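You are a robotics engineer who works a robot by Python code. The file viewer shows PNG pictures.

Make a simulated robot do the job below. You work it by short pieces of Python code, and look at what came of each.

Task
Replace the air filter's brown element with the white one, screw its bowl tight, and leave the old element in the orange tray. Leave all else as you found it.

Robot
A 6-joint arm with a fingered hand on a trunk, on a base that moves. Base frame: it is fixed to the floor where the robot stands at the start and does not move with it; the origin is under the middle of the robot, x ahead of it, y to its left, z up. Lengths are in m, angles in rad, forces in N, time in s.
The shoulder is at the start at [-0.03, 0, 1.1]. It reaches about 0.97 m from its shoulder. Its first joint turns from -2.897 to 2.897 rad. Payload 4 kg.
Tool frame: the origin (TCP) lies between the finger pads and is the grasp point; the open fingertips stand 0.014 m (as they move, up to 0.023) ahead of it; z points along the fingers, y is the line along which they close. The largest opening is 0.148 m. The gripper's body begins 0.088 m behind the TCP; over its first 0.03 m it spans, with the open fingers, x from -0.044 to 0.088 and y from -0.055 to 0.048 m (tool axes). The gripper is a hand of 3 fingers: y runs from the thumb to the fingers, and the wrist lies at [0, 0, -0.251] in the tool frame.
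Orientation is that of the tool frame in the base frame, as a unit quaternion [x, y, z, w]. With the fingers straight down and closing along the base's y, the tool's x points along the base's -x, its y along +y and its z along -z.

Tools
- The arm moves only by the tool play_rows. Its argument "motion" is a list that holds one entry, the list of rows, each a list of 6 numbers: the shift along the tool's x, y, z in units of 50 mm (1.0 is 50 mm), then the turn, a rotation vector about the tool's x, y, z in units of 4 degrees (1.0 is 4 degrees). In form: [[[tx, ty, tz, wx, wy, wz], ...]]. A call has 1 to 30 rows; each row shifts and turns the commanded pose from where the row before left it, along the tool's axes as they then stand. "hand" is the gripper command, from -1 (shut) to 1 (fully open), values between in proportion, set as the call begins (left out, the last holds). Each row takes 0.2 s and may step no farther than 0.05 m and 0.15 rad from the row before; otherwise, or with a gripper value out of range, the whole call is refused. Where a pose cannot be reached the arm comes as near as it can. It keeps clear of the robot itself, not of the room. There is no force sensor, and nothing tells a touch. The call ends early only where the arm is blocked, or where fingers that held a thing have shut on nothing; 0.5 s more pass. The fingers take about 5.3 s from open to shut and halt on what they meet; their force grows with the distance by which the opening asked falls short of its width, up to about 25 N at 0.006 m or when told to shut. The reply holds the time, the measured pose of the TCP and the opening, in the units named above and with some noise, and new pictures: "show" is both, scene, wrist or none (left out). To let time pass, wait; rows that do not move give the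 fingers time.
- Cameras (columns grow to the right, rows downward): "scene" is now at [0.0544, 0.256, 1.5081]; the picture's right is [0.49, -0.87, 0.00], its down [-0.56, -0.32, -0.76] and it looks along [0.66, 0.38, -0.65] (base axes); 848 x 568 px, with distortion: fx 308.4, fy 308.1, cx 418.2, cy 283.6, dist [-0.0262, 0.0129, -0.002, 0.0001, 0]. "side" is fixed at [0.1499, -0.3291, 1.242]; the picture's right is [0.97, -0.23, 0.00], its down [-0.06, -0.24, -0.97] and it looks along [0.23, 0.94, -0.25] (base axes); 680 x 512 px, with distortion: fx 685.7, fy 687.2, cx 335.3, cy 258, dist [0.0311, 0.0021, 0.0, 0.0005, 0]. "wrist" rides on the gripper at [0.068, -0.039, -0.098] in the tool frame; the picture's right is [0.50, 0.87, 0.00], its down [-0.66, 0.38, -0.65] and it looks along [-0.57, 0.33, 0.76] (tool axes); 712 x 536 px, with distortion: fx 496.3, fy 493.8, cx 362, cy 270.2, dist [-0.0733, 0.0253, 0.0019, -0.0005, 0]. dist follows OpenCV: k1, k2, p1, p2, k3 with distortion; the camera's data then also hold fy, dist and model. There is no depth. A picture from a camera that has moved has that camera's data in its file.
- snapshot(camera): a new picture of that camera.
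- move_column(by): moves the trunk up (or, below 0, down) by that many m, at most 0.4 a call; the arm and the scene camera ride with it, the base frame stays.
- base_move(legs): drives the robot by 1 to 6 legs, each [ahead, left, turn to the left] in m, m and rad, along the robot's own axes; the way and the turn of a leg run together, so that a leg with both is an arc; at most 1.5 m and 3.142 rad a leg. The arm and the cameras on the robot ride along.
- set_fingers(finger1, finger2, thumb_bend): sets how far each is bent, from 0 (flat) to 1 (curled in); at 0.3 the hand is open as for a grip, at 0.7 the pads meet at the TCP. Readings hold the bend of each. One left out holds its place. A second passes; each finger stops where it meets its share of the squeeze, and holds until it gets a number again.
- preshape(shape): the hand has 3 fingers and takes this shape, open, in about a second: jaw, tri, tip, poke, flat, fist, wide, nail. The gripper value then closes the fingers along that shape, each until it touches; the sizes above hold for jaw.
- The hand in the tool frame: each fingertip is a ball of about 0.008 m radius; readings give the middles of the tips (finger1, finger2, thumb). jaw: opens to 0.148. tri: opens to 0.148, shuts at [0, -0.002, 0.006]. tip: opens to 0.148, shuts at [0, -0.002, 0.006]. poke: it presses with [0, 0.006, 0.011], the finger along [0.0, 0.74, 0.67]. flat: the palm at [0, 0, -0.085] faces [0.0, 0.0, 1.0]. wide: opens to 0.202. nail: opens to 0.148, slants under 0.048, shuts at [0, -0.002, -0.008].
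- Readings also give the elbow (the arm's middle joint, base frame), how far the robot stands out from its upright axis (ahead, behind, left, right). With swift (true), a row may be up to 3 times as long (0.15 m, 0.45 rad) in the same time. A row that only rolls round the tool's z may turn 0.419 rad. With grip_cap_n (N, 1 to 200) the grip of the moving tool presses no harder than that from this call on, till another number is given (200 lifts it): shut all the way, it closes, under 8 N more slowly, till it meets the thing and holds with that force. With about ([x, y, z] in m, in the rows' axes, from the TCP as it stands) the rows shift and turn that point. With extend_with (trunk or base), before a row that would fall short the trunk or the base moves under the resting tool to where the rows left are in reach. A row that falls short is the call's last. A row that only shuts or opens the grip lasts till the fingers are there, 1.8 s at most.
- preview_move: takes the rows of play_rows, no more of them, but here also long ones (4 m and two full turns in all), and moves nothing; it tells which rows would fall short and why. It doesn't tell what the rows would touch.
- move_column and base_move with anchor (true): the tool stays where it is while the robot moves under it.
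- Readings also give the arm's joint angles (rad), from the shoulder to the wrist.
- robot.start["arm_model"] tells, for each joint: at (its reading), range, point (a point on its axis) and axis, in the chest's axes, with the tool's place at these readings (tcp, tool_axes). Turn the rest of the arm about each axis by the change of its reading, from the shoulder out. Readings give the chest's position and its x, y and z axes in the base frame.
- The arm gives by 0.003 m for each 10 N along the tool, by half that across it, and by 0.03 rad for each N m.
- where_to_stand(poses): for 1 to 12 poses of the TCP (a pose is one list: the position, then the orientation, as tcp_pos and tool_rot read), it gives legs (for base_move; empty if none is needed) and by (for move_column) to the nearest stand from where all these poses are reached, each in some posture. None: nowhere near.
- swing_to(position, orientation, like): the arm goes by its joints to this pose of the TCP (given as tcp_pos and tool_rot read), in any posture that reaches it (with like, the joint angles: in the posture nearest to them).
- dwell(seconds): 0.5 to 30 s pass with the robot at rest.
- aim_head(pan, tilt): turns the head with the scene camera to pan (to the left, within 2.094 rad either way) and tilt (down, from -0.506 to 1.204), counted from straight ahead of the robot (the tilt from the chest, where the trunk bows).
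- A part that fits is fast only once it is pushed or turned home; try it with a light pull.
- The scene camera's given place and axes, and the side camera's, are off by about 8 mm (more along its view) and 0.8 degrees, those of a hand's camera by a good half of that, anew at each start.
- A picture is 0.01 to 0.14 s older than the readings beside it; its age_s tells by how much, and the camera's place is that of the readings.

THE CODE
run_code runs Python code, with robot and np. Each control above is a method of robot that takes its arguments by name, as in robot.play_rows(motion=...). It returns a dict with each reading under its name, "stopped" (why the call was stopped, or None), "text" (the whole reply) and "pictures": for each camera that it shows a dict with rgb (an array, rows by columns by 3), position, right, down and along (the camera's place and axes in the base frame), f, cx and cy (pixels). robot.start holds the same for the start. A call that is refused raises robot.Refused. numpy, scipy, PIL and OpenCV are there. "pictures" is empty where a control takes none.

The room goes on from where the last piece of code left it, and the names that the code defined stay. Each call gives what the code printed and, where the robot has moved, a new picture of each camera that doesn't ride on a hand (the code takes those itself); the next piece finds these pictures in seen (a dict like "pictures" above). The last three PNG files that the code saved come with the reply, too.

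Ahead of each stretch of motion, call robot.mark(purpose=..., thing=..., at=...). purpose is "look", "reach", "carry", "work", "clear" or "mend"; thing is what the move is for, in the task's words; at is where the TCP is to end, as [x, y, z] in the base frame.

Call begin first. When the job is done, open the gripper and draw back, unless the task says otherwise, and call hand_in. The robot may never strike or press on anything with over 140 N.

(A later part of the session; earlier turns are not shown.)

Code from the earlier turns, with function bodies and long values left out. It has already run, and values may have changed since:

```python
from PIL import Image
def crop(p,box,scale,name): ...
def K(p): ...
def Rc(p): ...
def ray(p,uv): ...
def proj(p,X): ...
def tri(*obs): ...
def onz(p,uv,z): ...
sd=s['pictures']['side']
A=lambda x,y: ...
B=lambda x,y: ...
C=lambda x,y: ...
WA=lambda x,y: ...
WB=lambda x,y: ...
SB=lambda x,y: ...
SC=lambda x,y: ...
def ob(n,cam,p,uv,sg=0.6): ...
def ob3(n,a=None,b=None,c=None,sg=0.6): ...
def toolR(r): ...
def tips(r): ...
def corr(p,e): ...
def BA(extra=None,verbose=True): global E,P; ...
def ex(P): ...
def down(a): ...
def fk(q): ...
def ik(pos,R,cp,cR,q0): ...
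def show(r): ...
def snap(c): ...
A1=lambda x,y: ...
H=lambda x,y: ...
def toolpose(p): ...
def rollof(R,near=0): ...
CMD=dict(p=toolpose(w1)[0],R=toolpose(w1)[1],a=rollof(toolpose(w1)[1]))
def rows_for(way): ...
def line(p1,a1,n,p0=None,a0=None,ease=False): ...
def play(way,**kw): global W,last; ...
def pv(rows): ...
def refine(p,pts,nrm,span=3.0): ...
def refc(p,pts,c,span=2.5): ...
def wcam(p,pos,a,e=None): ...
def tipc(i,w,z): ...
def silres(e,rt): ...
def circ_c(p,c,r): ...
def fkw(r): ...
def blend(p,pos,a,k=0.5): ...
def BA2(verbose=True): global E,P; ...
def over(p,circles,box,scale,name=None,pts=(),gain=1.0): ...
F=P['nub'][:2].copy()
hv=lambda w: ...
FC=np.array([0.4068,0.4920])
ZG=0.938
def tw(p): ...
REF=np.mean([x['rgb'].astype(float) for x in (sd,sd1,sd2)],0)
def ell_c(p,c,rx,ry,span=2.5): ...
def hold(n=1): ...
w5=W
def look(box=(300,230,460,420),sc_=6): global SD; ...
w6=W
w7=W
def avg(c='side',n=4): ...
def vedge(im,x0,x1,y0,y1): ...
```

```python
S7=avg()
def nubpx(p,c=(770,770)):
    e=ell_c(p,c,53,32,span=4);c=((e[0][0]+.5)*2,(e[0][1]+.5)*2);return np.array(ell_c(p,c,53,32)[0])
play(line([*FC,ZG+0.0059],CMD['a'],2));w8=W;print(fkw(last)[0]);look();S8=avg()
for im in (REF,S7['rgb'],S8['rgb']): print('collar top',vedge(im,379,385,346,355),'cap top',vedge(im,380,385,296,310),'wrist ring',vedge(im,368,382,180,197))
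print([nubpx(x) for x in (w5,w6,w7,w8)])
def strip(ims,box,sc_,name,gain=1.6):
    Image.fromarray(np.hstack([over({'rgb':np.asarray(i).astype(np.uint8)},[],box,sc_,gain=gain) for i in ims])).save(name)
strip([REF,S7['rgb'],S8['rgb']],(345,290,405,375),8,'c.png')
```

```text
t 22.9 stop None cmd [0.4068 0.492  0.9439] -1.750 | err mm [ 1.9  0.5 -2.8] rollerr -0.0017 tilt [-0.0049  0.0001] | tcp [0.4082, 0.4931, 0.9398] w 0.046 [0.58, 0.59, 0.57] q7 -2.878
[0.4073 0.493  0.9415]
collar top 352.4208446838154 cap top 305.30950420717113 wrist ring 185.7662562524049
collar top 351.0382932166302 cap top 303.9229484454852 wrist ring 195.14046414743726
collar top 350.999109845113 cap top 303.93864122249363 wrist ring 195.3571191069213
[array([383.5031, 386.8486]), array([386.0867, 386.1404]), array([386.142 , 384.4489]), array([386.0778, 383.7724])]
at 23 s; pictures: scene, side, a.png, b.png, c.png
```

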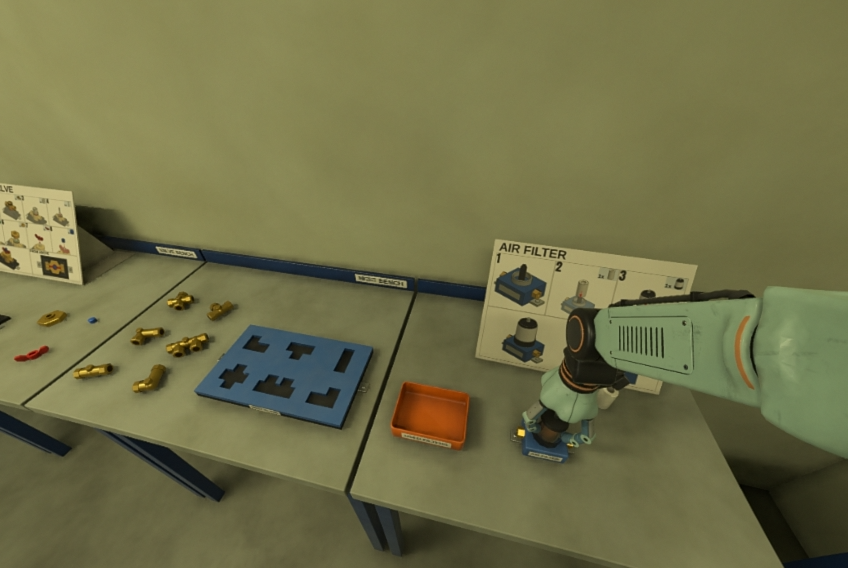

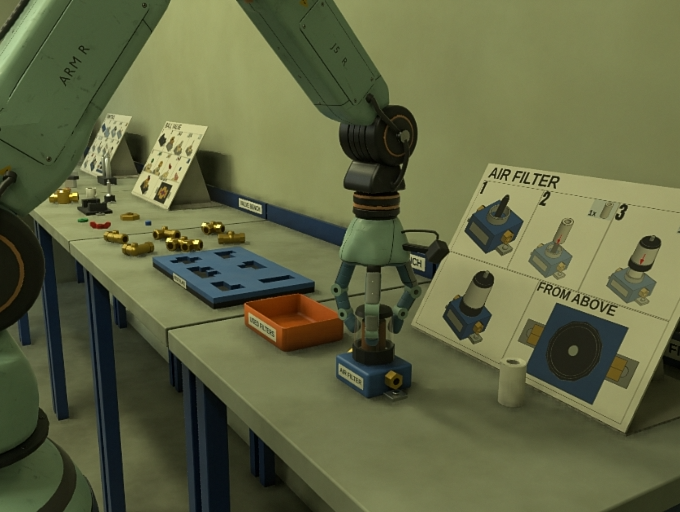

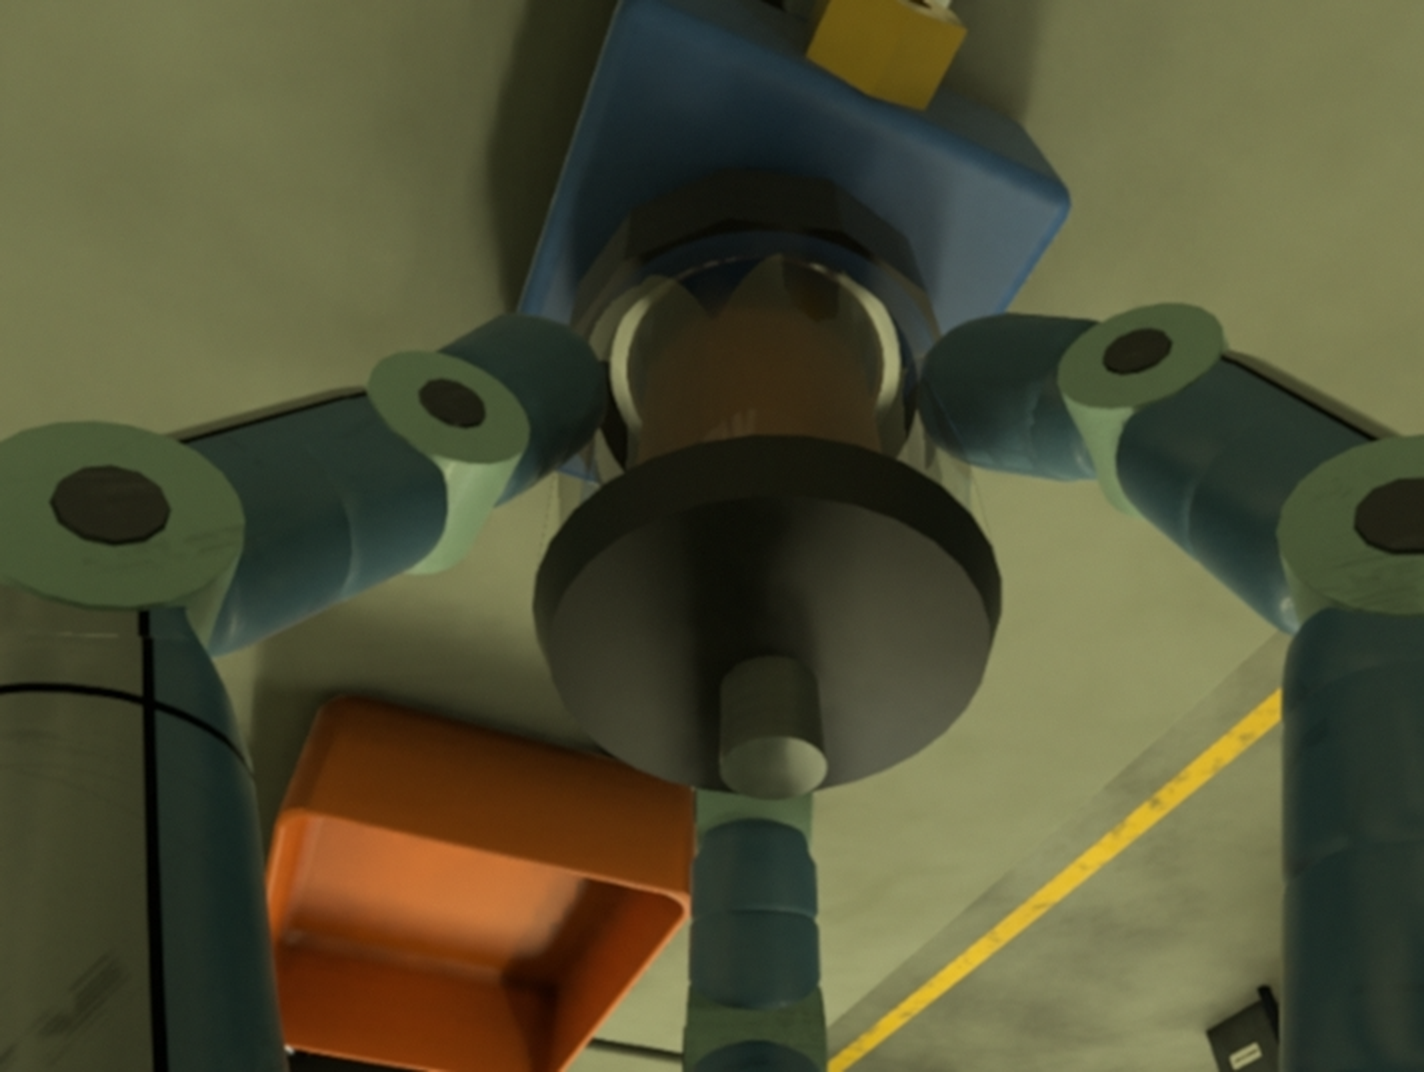

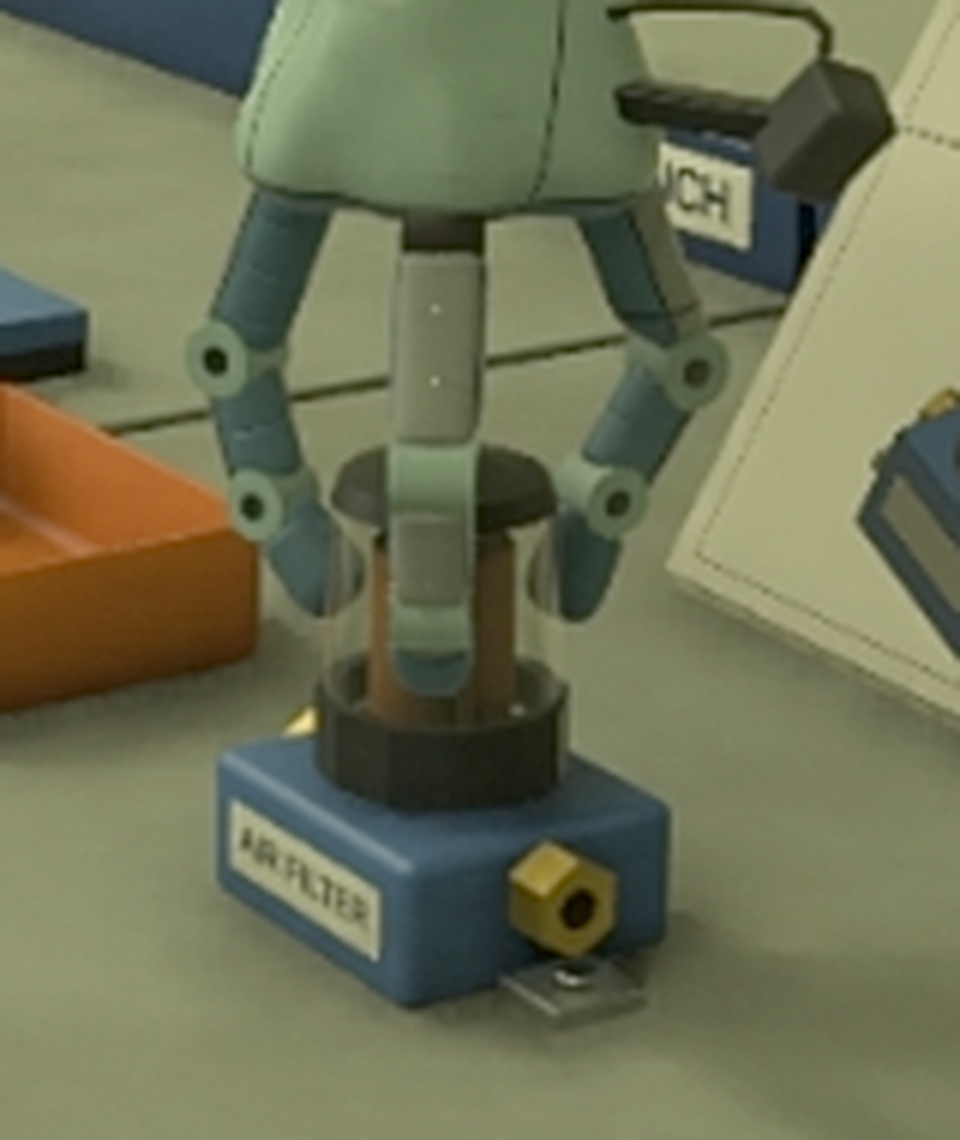

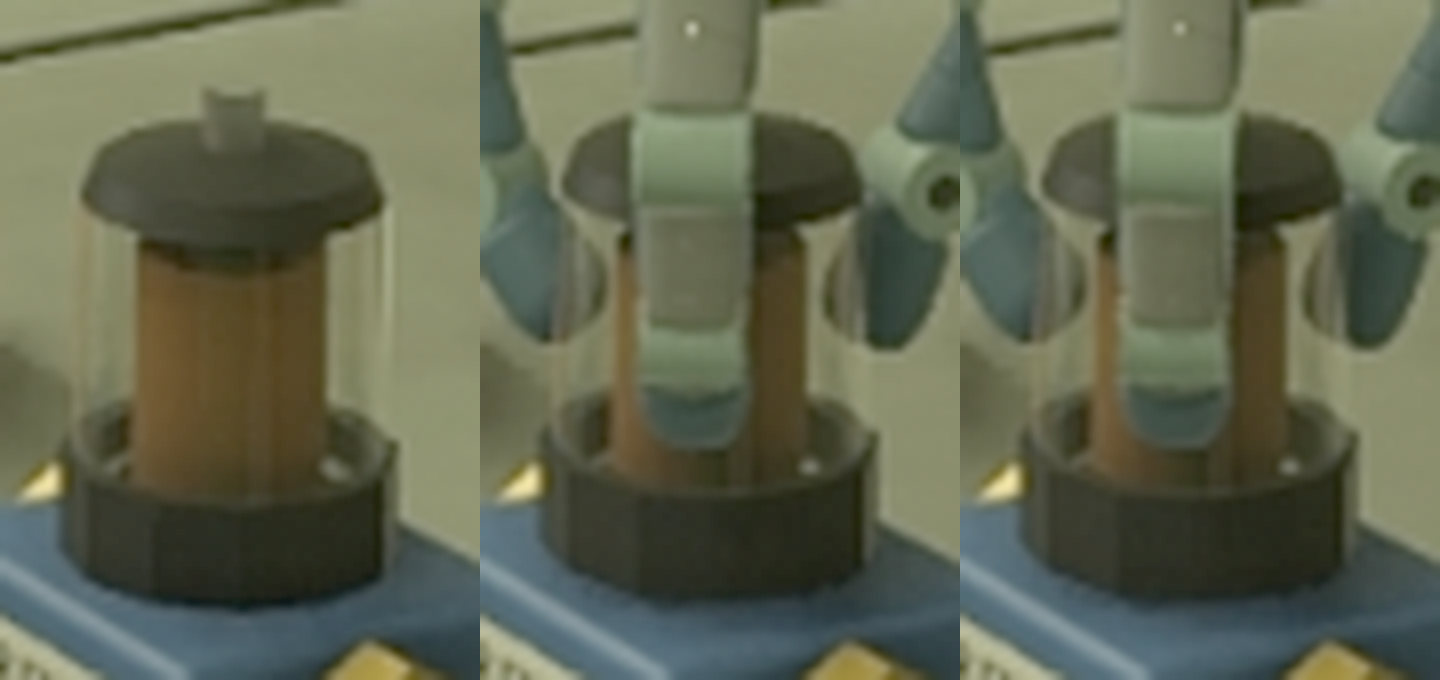

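```python
def roll(a1,p=None,a0=None,step=0.41):
    p=CMD['p'] if p is None else np.array(p,float);a0=CMD['a'] if a0 is None else a0
    n=int(np.ceil(abs(a1-a0)/step));return line(p,a1,n,p0=p,a0=a0)
def rows_for(way):
    p,R=CMD['p'],CMD['R'];rows=[]
    for pn,an in way:
        Rn=down(an);pn=np.array(pn,float)
        rows.append([round(float(x),8)+0.0 for x in np.r_[R.inv().apply(pn-p)/.05,(R.inv()*Rn).as_rotvec()/np.radians(4)]]);p,R=pn,Rn
    return rows
turned=5.77
p1=np.array([*FC,ZG+0.002]);a=CMD['a']
robot.mark(purpose='reach',thing="air filter's bowl (new grip, wrist at its limit)",at=p1.tolist())
play([(p1,a),(p1,a),(p1,a),(p1,a+0.15)]+roll(4.02,p1,a+0.15),hand=hv(0.064))
S9=avg();print('cap top',vedge(S9['rgb'],364,369,298,310))
play(hold(1),hand=-1);w9=W;print(nubpx(W))
robot.mark(purpose='work',thing="air filter's bowl (unscrew)",at=[float(FC[0]),float(FC[1]),ZG+0.006])
p2=np.array([*FC,ZG+0.0048])
play(line(p2,4.02-0.28,2)+roll(4.02-2.1,p2,4.02-0.28,0.33));print(fkw(last)[0],nubpx(W));look();S10=avg()
strip([REF,S9['rgb'],S10['rgb']],(345,290,405,375),8,'c.png')
```

```text
t 27.5 stop None cmd [0.4068 0.492  0.94  ] 4.020 | err mm [0.3 0.5 1.6] rollerr -0.0086 tilt [0.0022 0.0006] | tcp [0.4058, 0.4922, 0.941] w 0.0646 [0.53, 0.53, 0.52] q7 2.887
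cap top 303.5154718132006
t 29.5 stop None cmd [0.4068 0.492  0.94  ] 4.020 | err mm [0.4 0.3 1.1] rollerr -0.0077 tilt [0.0019 0.    ] | tcp [0.4058, 0.4921, 0.9405] w 0.0463 [0.58, 0.59, 0.57] q7 2.889
[383.8336 382.2551]
t 31.5 stop None cmd [0.4068 0.492  0.9428] 1.920 | err mm [ 0.3 -1.3  0. ] rollerr -0.0047 tilt [ 0.0016 -0.0054] | tcp [0.4066, 0.4917, 0.9422] w 0.0461 [0.58, 0.59, 0.57] q7 0.803
[0.4073 0.4921 0.9417] [383.6918 382.8803]
at 31 s; pictures: scene, side, a.png, b.png, c.png
```

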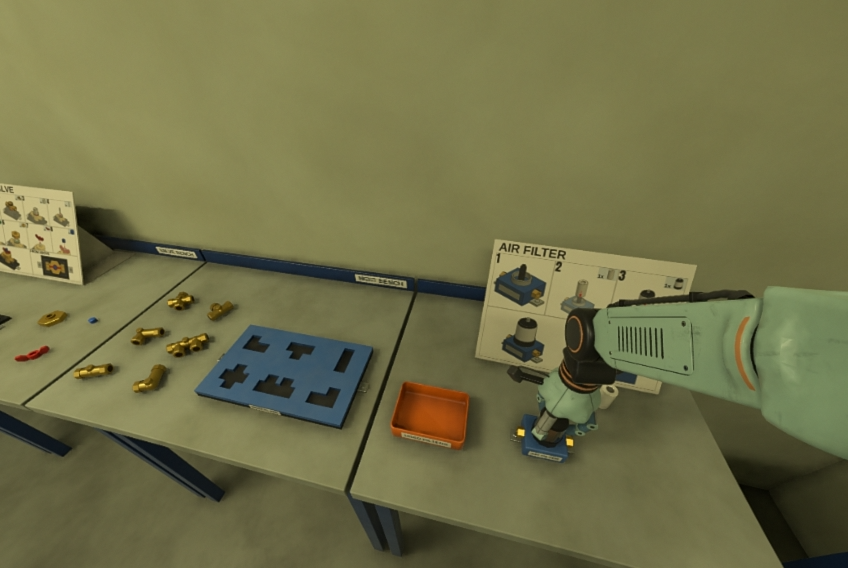

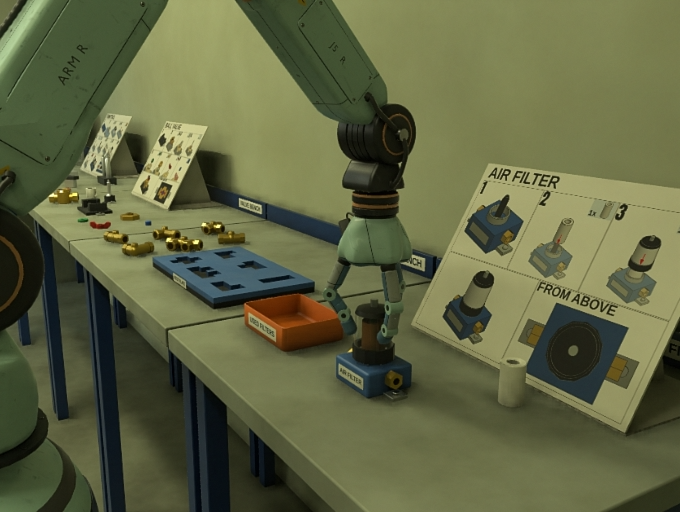

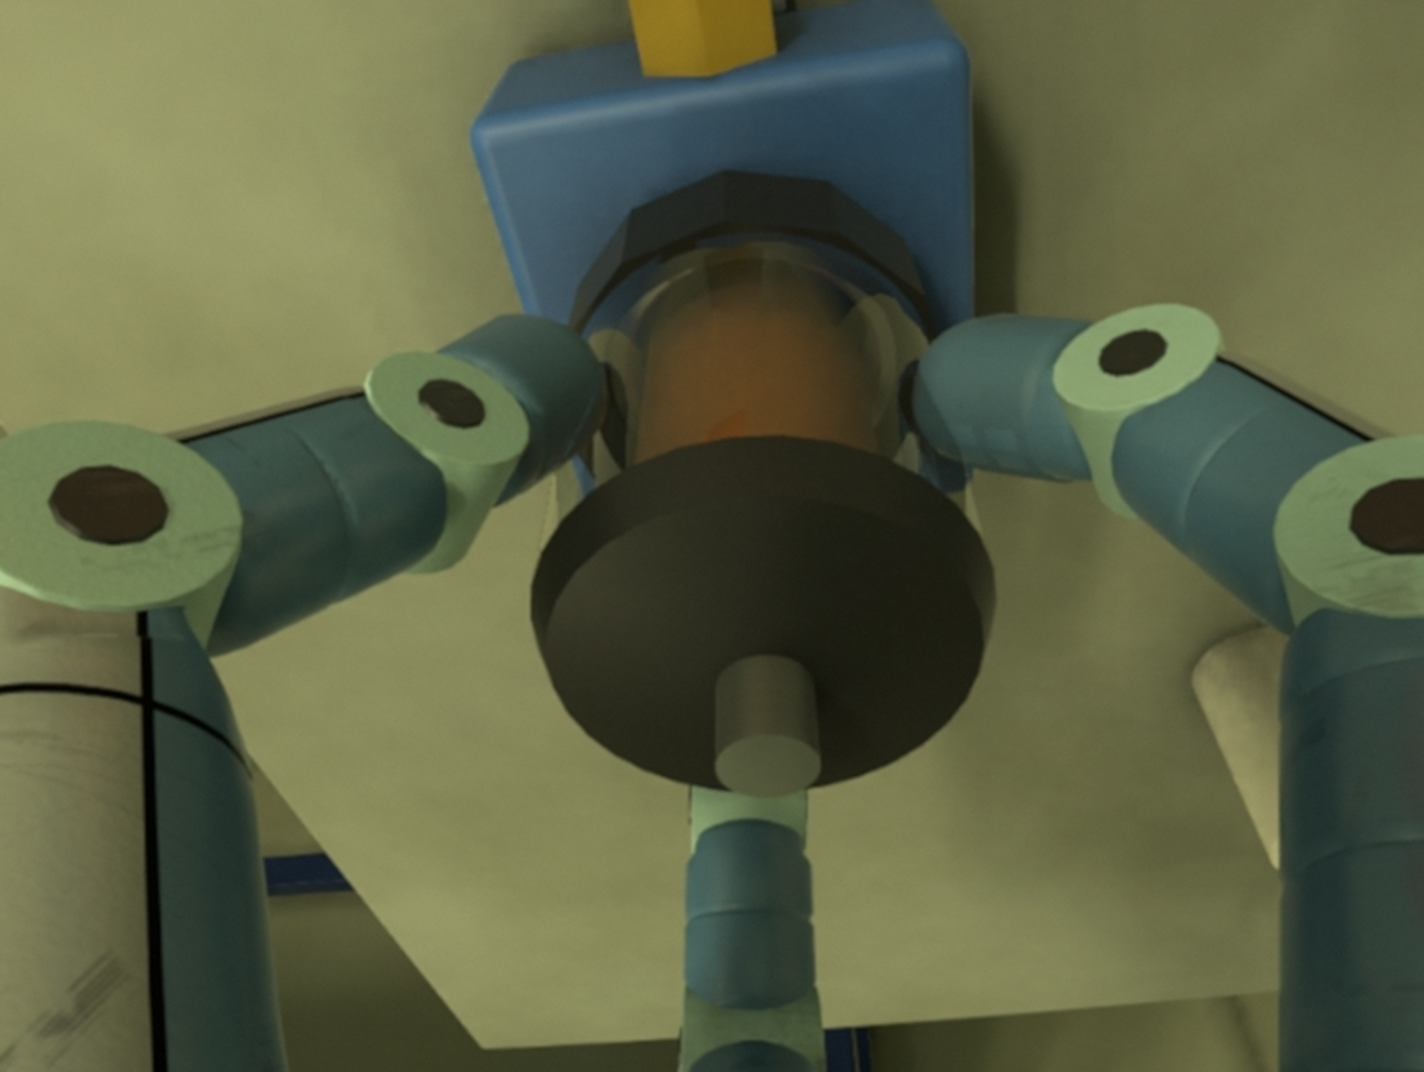

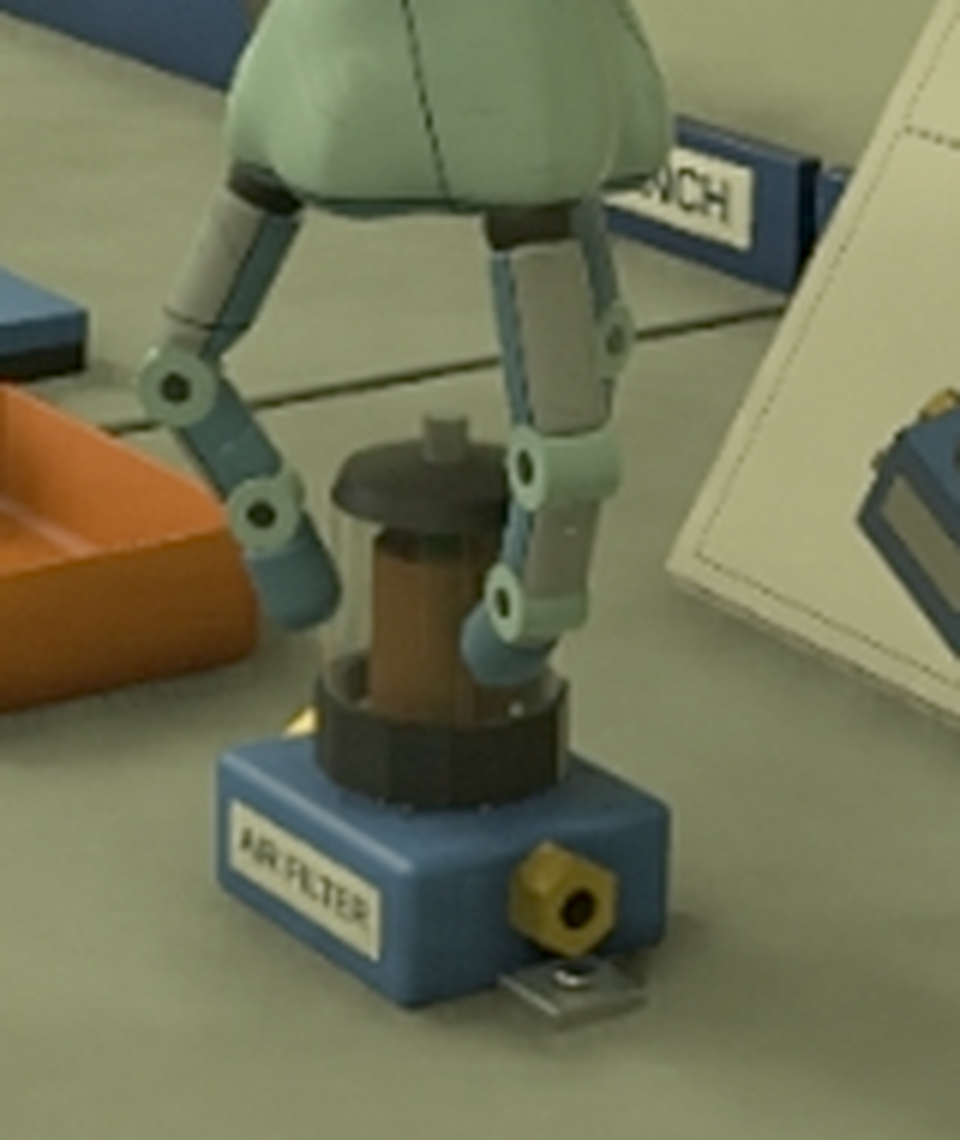

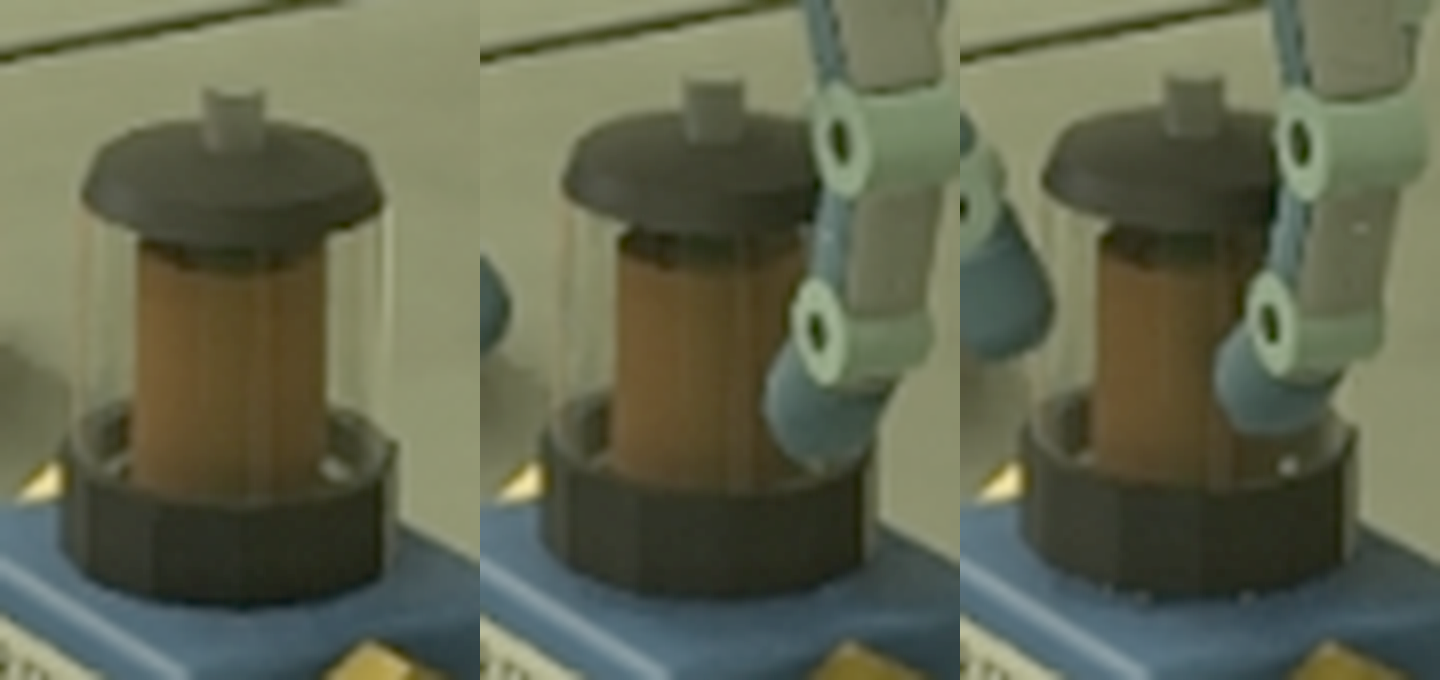

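```python
def rise(im):
    im=im['rgb'] if isinstance(im,dict) else im
    return np.round([(vedge(REF,*b,298,310)-vedge(im,*b,294,310))/0.735 for b in((364,369),(380,385))]+[(vedge(REF,*b,346,355)-vedge(im,*b,344,355))/0.72 for b in((364,370),(379,385))],2)
print(rise(S9),rise(S10))
p3=np.array([*FC,ZG+0.0078]);a=CMD['a']
play(line(p3,a-0.28,2)+roll(-1.75,p3,a-0.28,0.35));print(fkw(last)[0],nubpx(W));look();S11=avg();print(rise(S11))
strip([REF,S10['rgb'],S11['rgb']],(345,290,405,375),8,'c.png')
```

```text
[1.57 1.87 2.59 9.02] [2.03 2.47 3.6  2.78]
t 34.2 stop None cmd [0.4068 0.492  0.9458] -1.750 | err mm [ 0.9  0.4 -1.5] rollerr -0.0033 tilt [-0.0013 -0.0018] | tcp [0.4069, 0.4925, 0.9426] w 0.0461 [0.58, 0.59, 0.57] q7 -2.878
[0.407  0.4923 0.9434] [385.333 380.684]
[4.24 3.62 3.74 4.12]
at 34 s; pictures: scene, side, a.png, b.png, c.png
```

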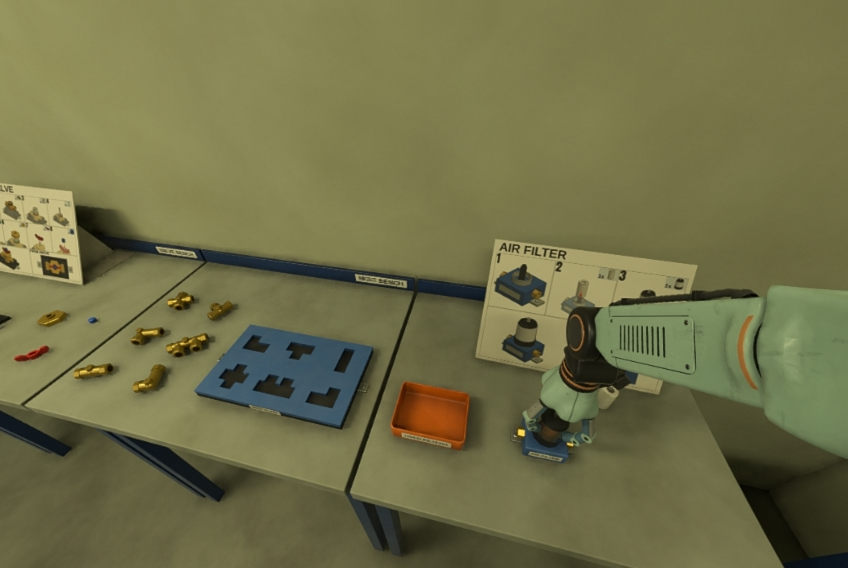

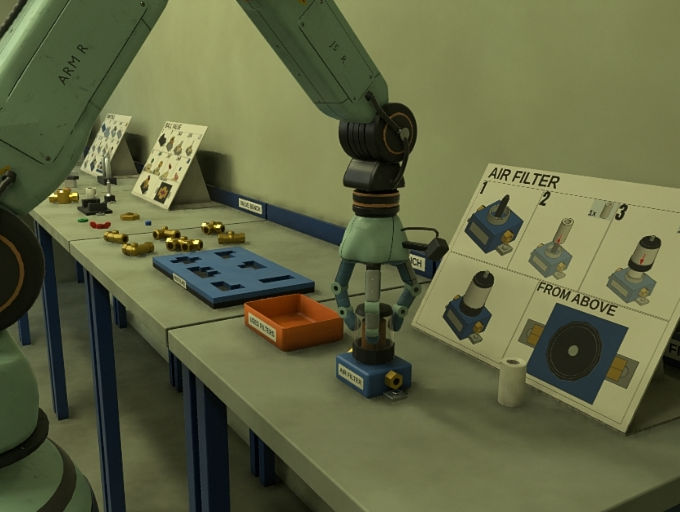

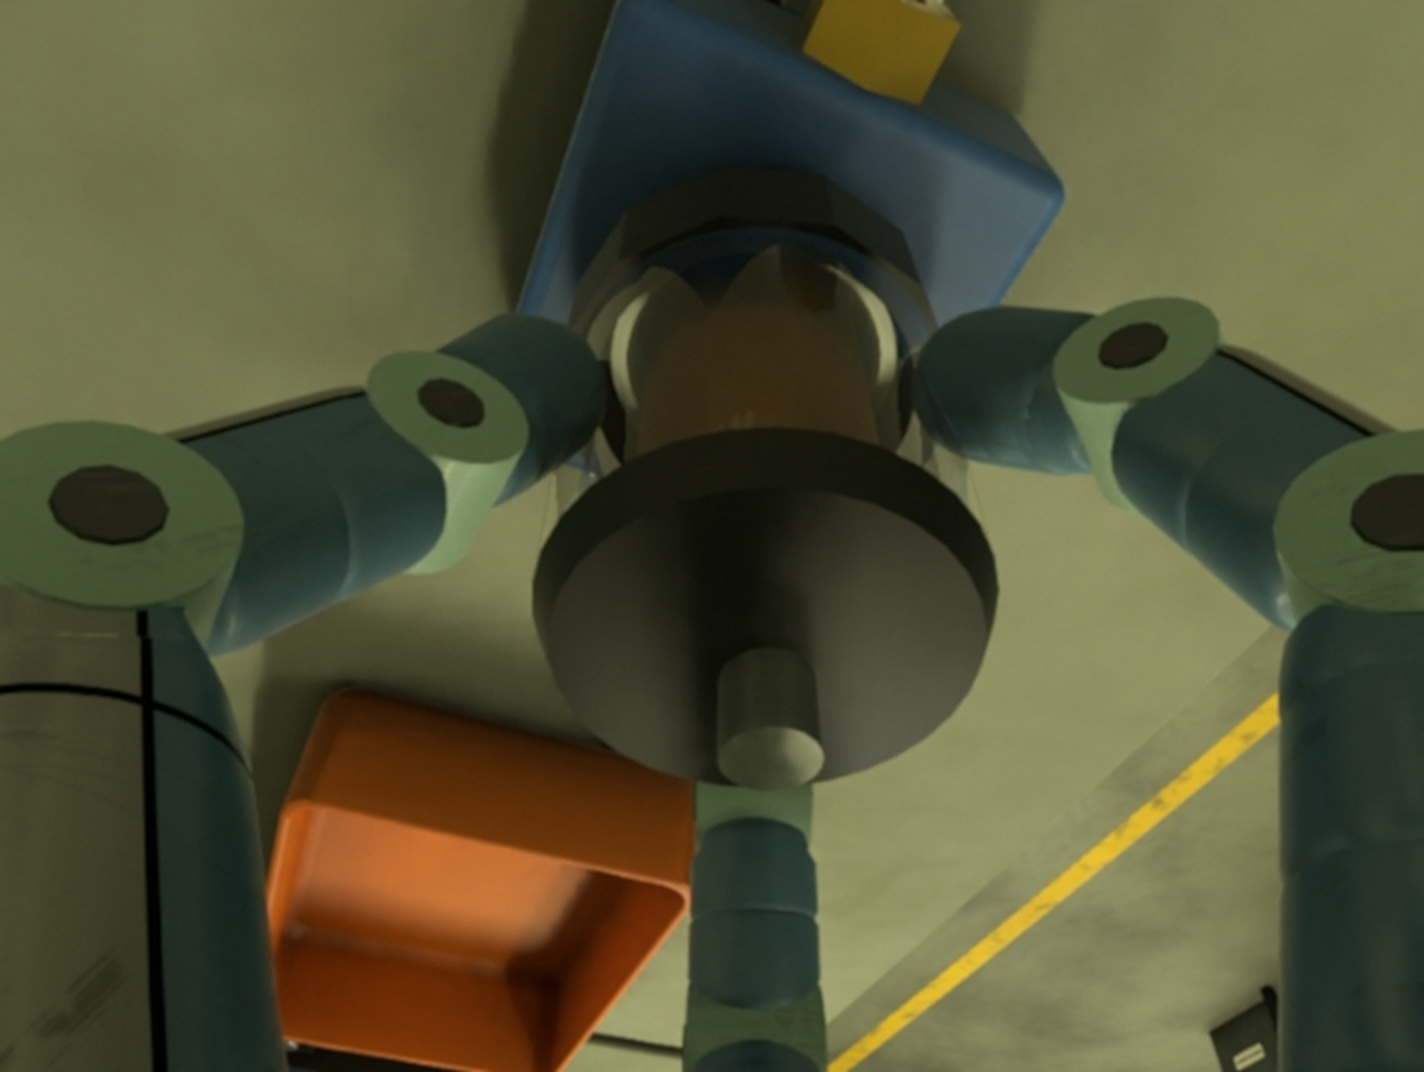

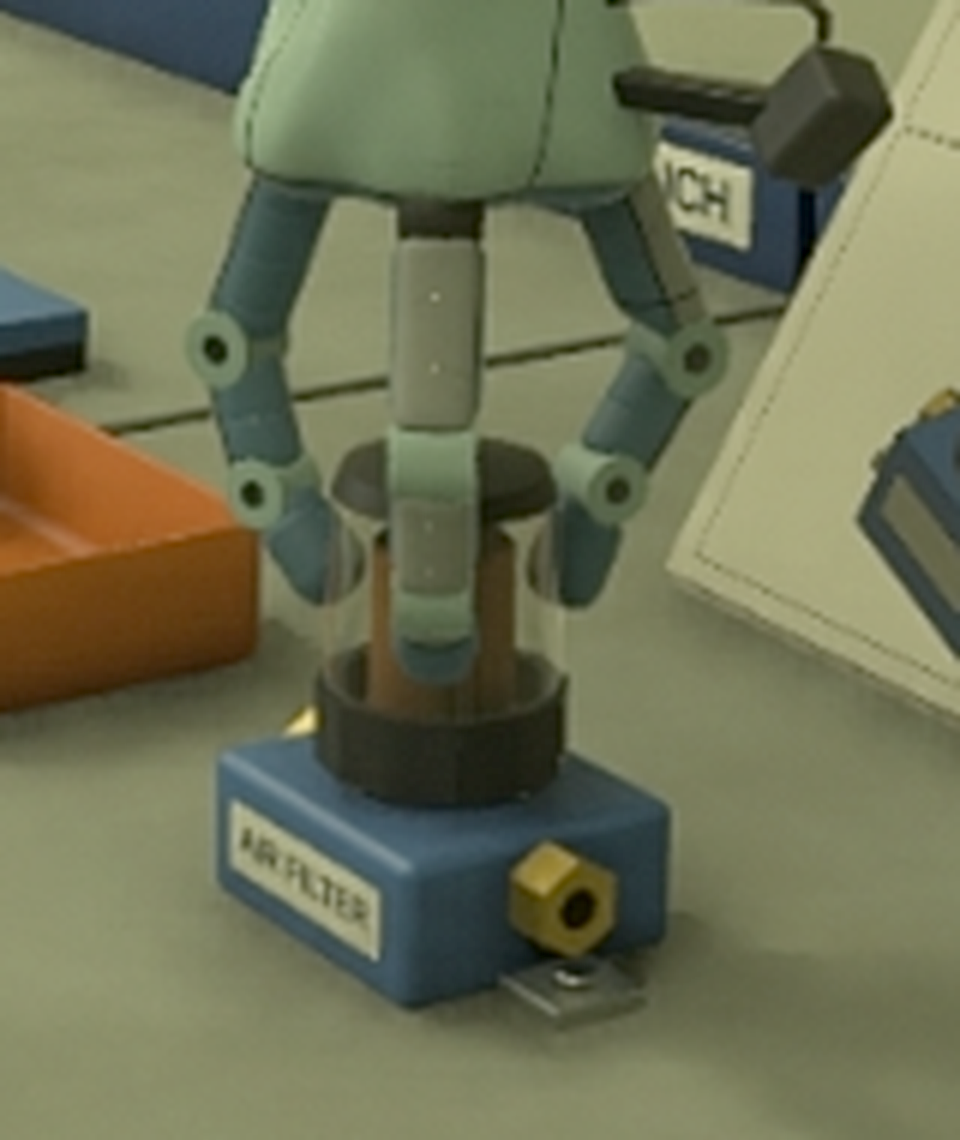

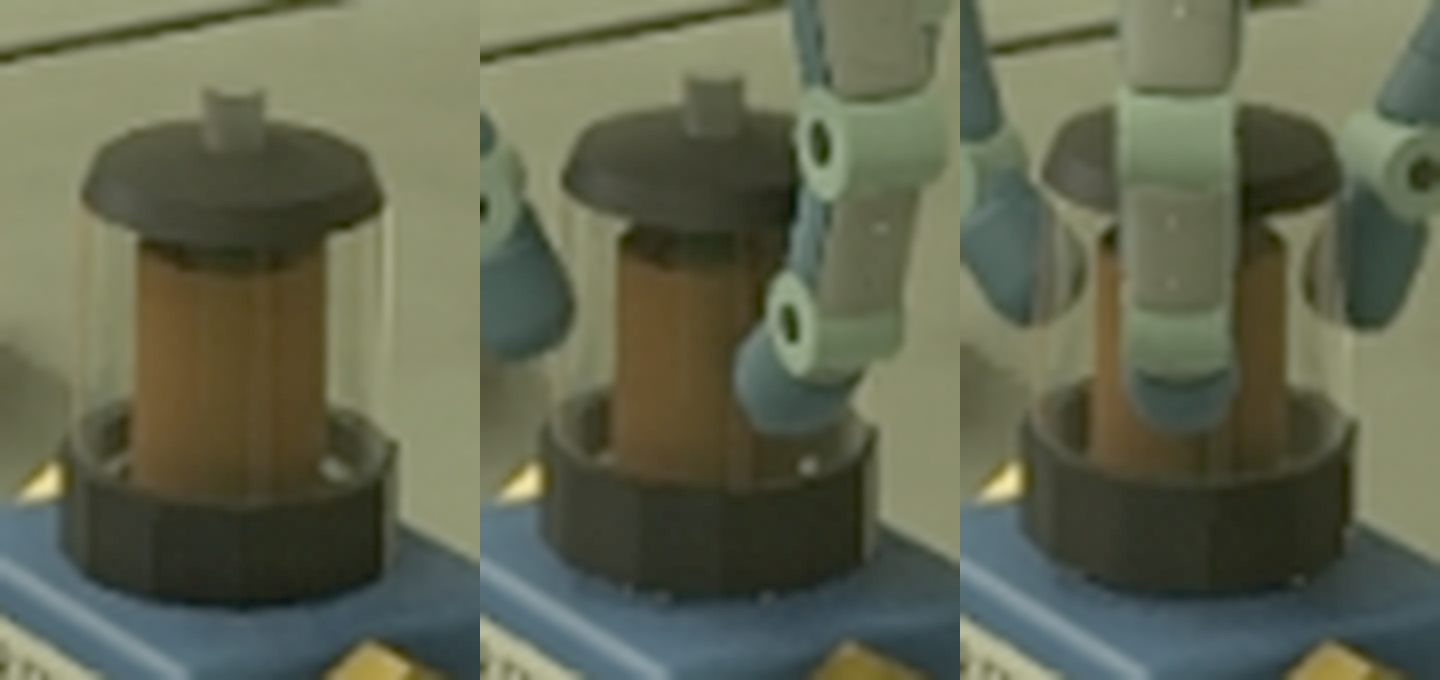

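```python
def zmeas(): return float(np.mean([toolpose(W)[0][2],last['tcp_pos'][2],fkw(last)[0][2]]))
def pmeas(): return np.mean([toolpose(W)[0],last['tcp_pos'],fkw(last)[0]],0)
p1=np.array([*FC,ZG+0.003]);a=CMD['a']
robot.mark(purpose='reach',thing="air filter's bowl (new grip, wrist at its limit)",at=p1.tolist())
play([(p1,a),(p1,a),(p1,a),(p1,a+0.15)]+roll(4.02,p1,a+0.15),hand=hv(0.064))
S12=avg();print(rise(S12))
play(hold(1),hand=-1);w12=W;print(nubpx(W),pmeas())
robot.mark(purpose='work',thing="air filter's bowl (unscrew)",at=[float(FC[0]),float(FC[1]),ZG+0.008])
p2=np.array([*FC,ZG+0.0075])
play(line(p2,4.02-0.28,2)+roll(4.02-2.1,p2,4.02-0.28,0.33));print(pmeas(),nubpx(W));look();S13=avg();print(rise(S13))
strip([REF,S12['rgb'],S13['rgb']],(345,290,405,375),8,'c.png')
```

```text
t 38.2 stop None cmd [0.4068 0.492  0.941 ] 4.020 | err mm [ 1.4 -0.2  0.9] rollerr -0.0015 tilt [-0.0015 -0.0027] | tcp [0.4073, 0.4913, 0.9426] w 0.065 [0.53, 0.53, 0.52] q7 2.899
[3.1  3.63 4.75 4.17]
t 39.6 stop None cmd [0.4068 0.492  0.941 ] 4.020 | err mm [ 0.5 -0.8  1.2] rollerr -0.0058 tilt [ 0.0002 -0.0047] | tcp [0.4074, 0.4912, 0.9421] w 0.0471 [0.58, 0.59, 0.57] q7 2.896
[382.3495 386.1075] [0.4072 0.4914 0.9418]
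t 41.7 stop None cmd [0.4068 0.492  0.9455] 1.920 | err mm [ 0.7 -0.  -3.9] rollerr -0.0090 tilt [-0.0011 -0.0024] | tcp [0.4076, 0.4911, 0.9425] w 0.0468 [0.58, 0.58, 0.57] q7 0.794
[0.4077 0.4917 0.9425] [381.9751 386.6902]
[4.18 4.21 5.62 4.9 ]
at 42 s; pictures: scene, side, a.png, b.png, c.png
```

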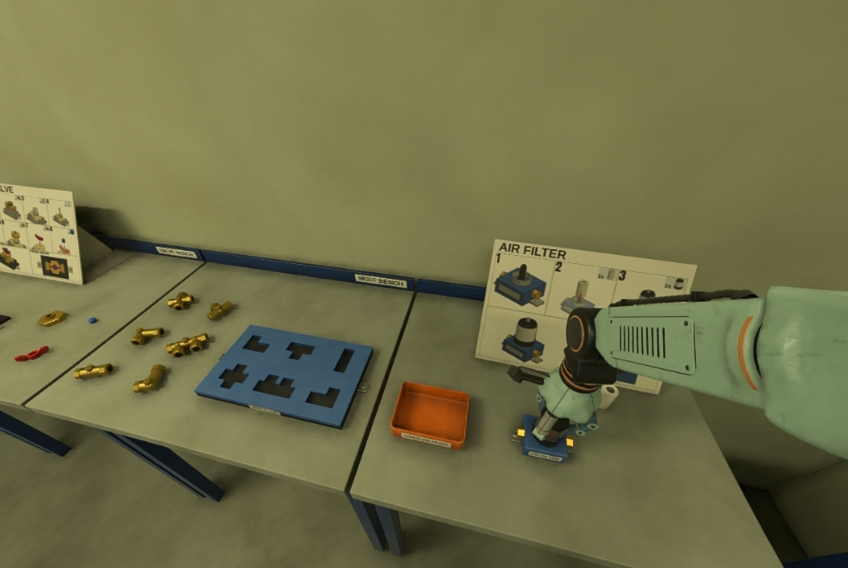

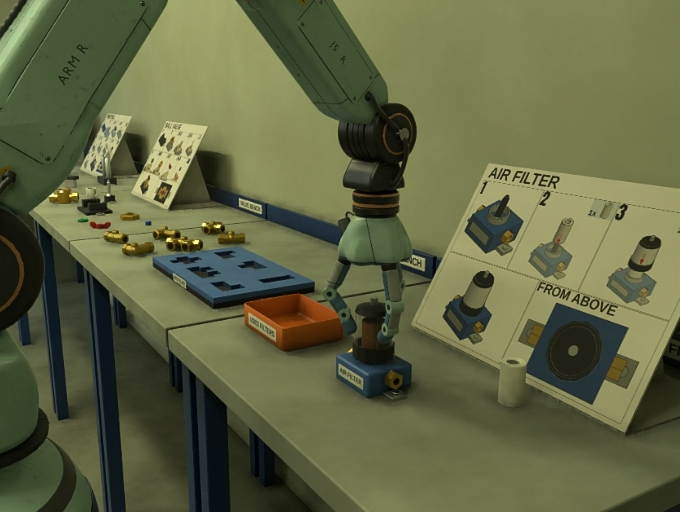

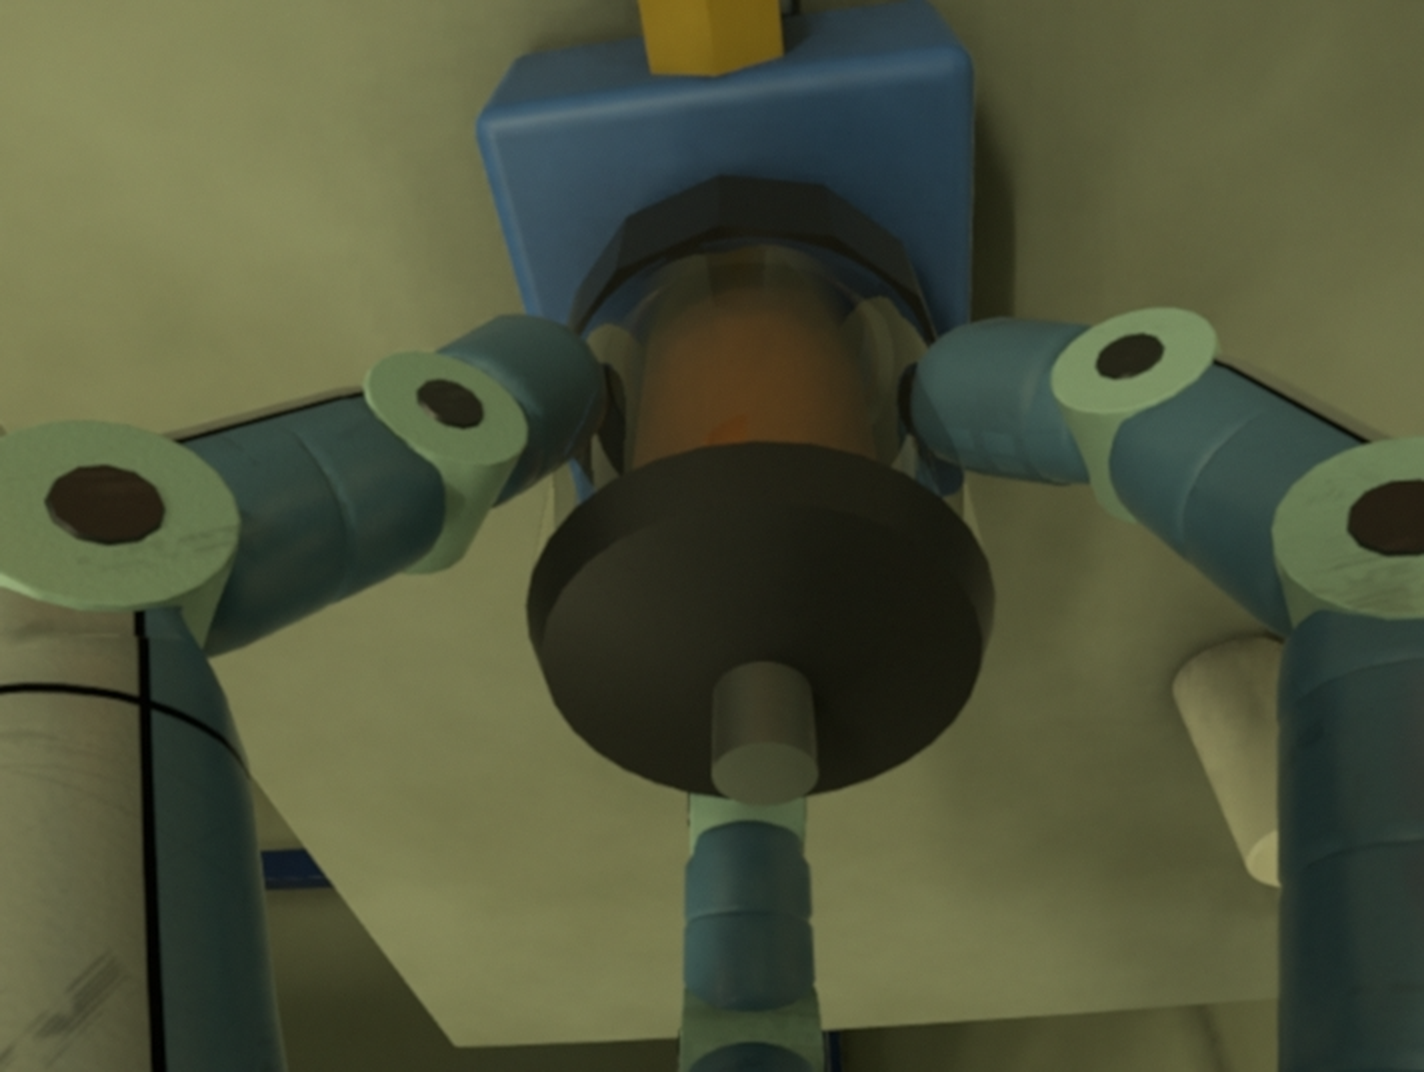

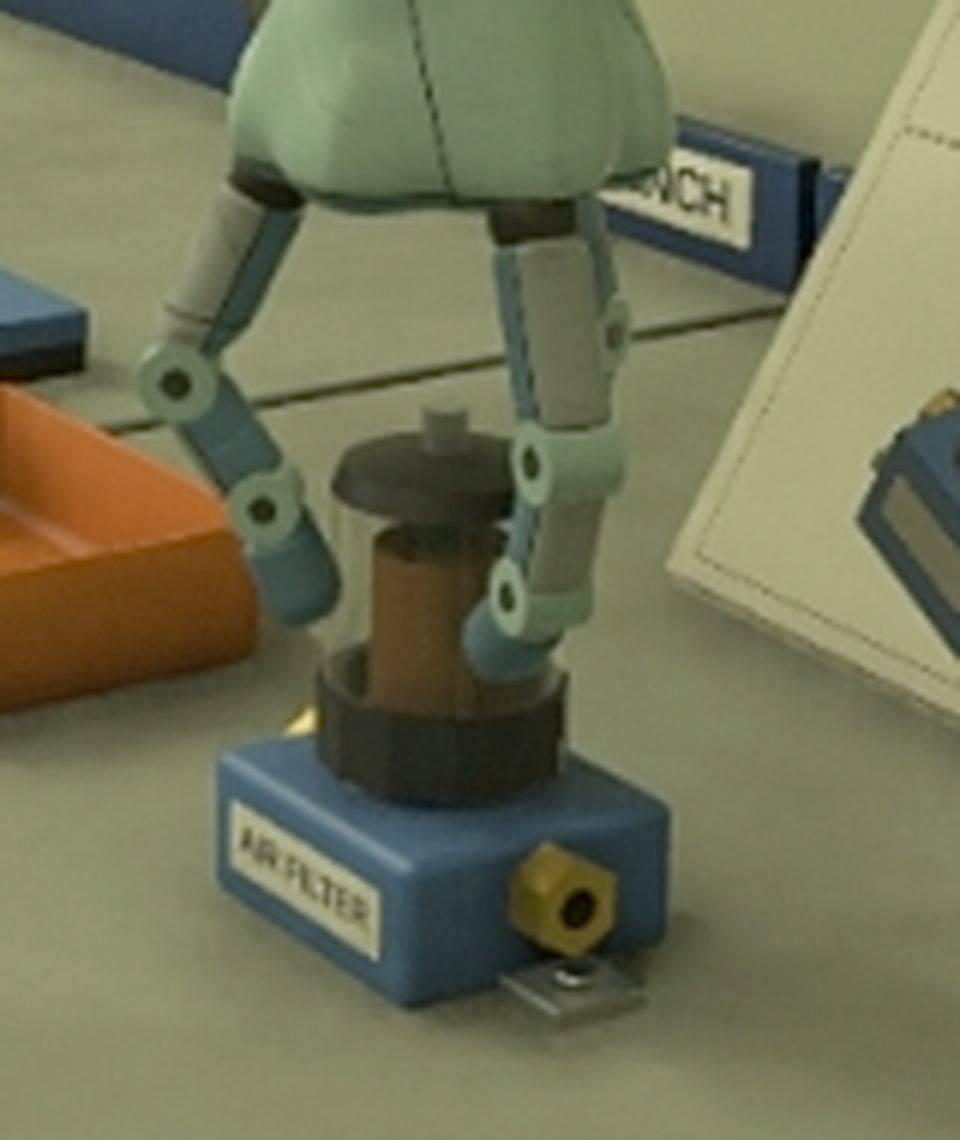

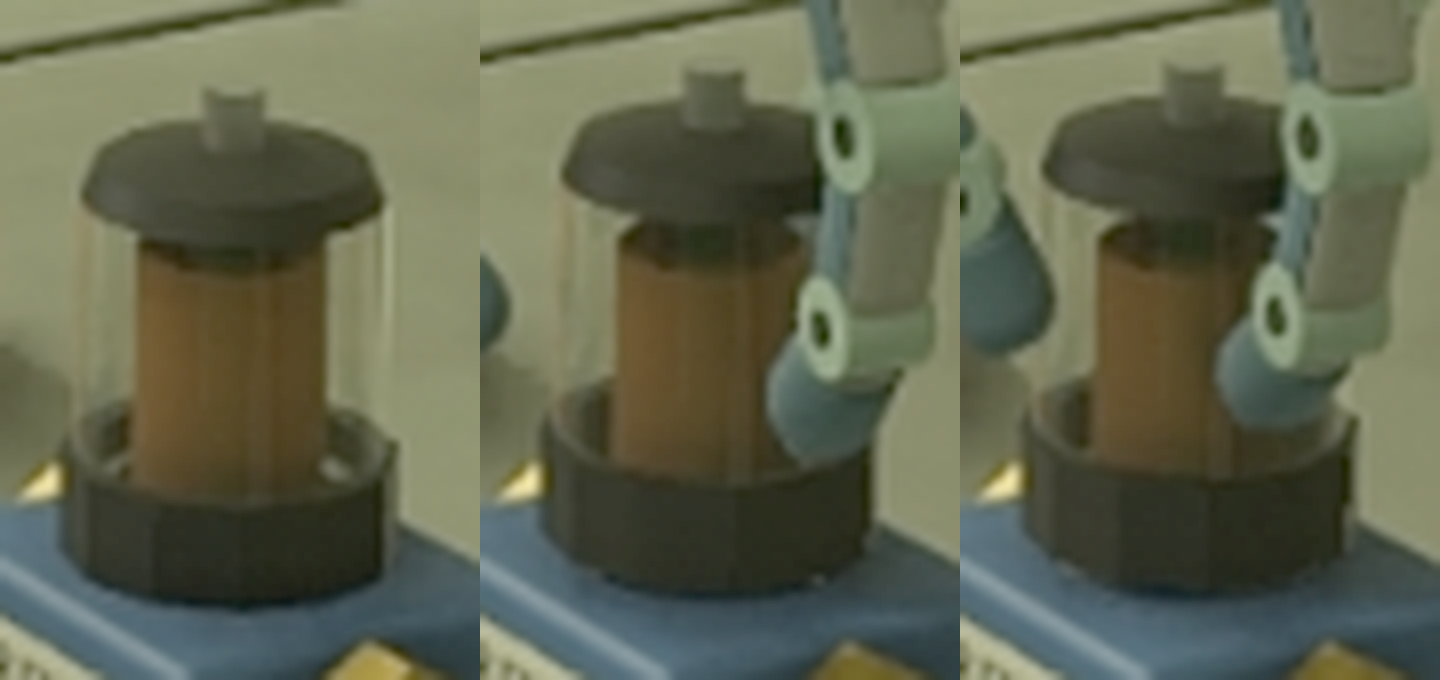

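```python
p3=np.array([*FC,ZG+0.0087]);a=CMD['a']
play(line(p3,a-0.14,1)+roll(-1.75,p3,a-0.14,0.35));print(pmeas(),nubpx(W));look();S14=avg();print(rise(S14))
strip([REF,S13['rgb'],S14['rgb']],(345,290,405,375),8,'c.png')
```

```text
t 44.7 stop None cmd [0.4068 0.492  0.9467] -1.750 | err mm [ 1.3 -0.3 -2.2] rollerr -0.0031 tilt [-0.0045 -0.0031] | tcp [0.4081, 0.4919, 0.9437] w 0.0463 [0.58, 0.59, 0.57] q7 -2.876
[0.4078 0.492  0.9444] [383.1884 383.5133]
[5.67 5.32 5.12 5.62]
at 45 s; pictures: scene, side, a.png, b.png, c.png
```

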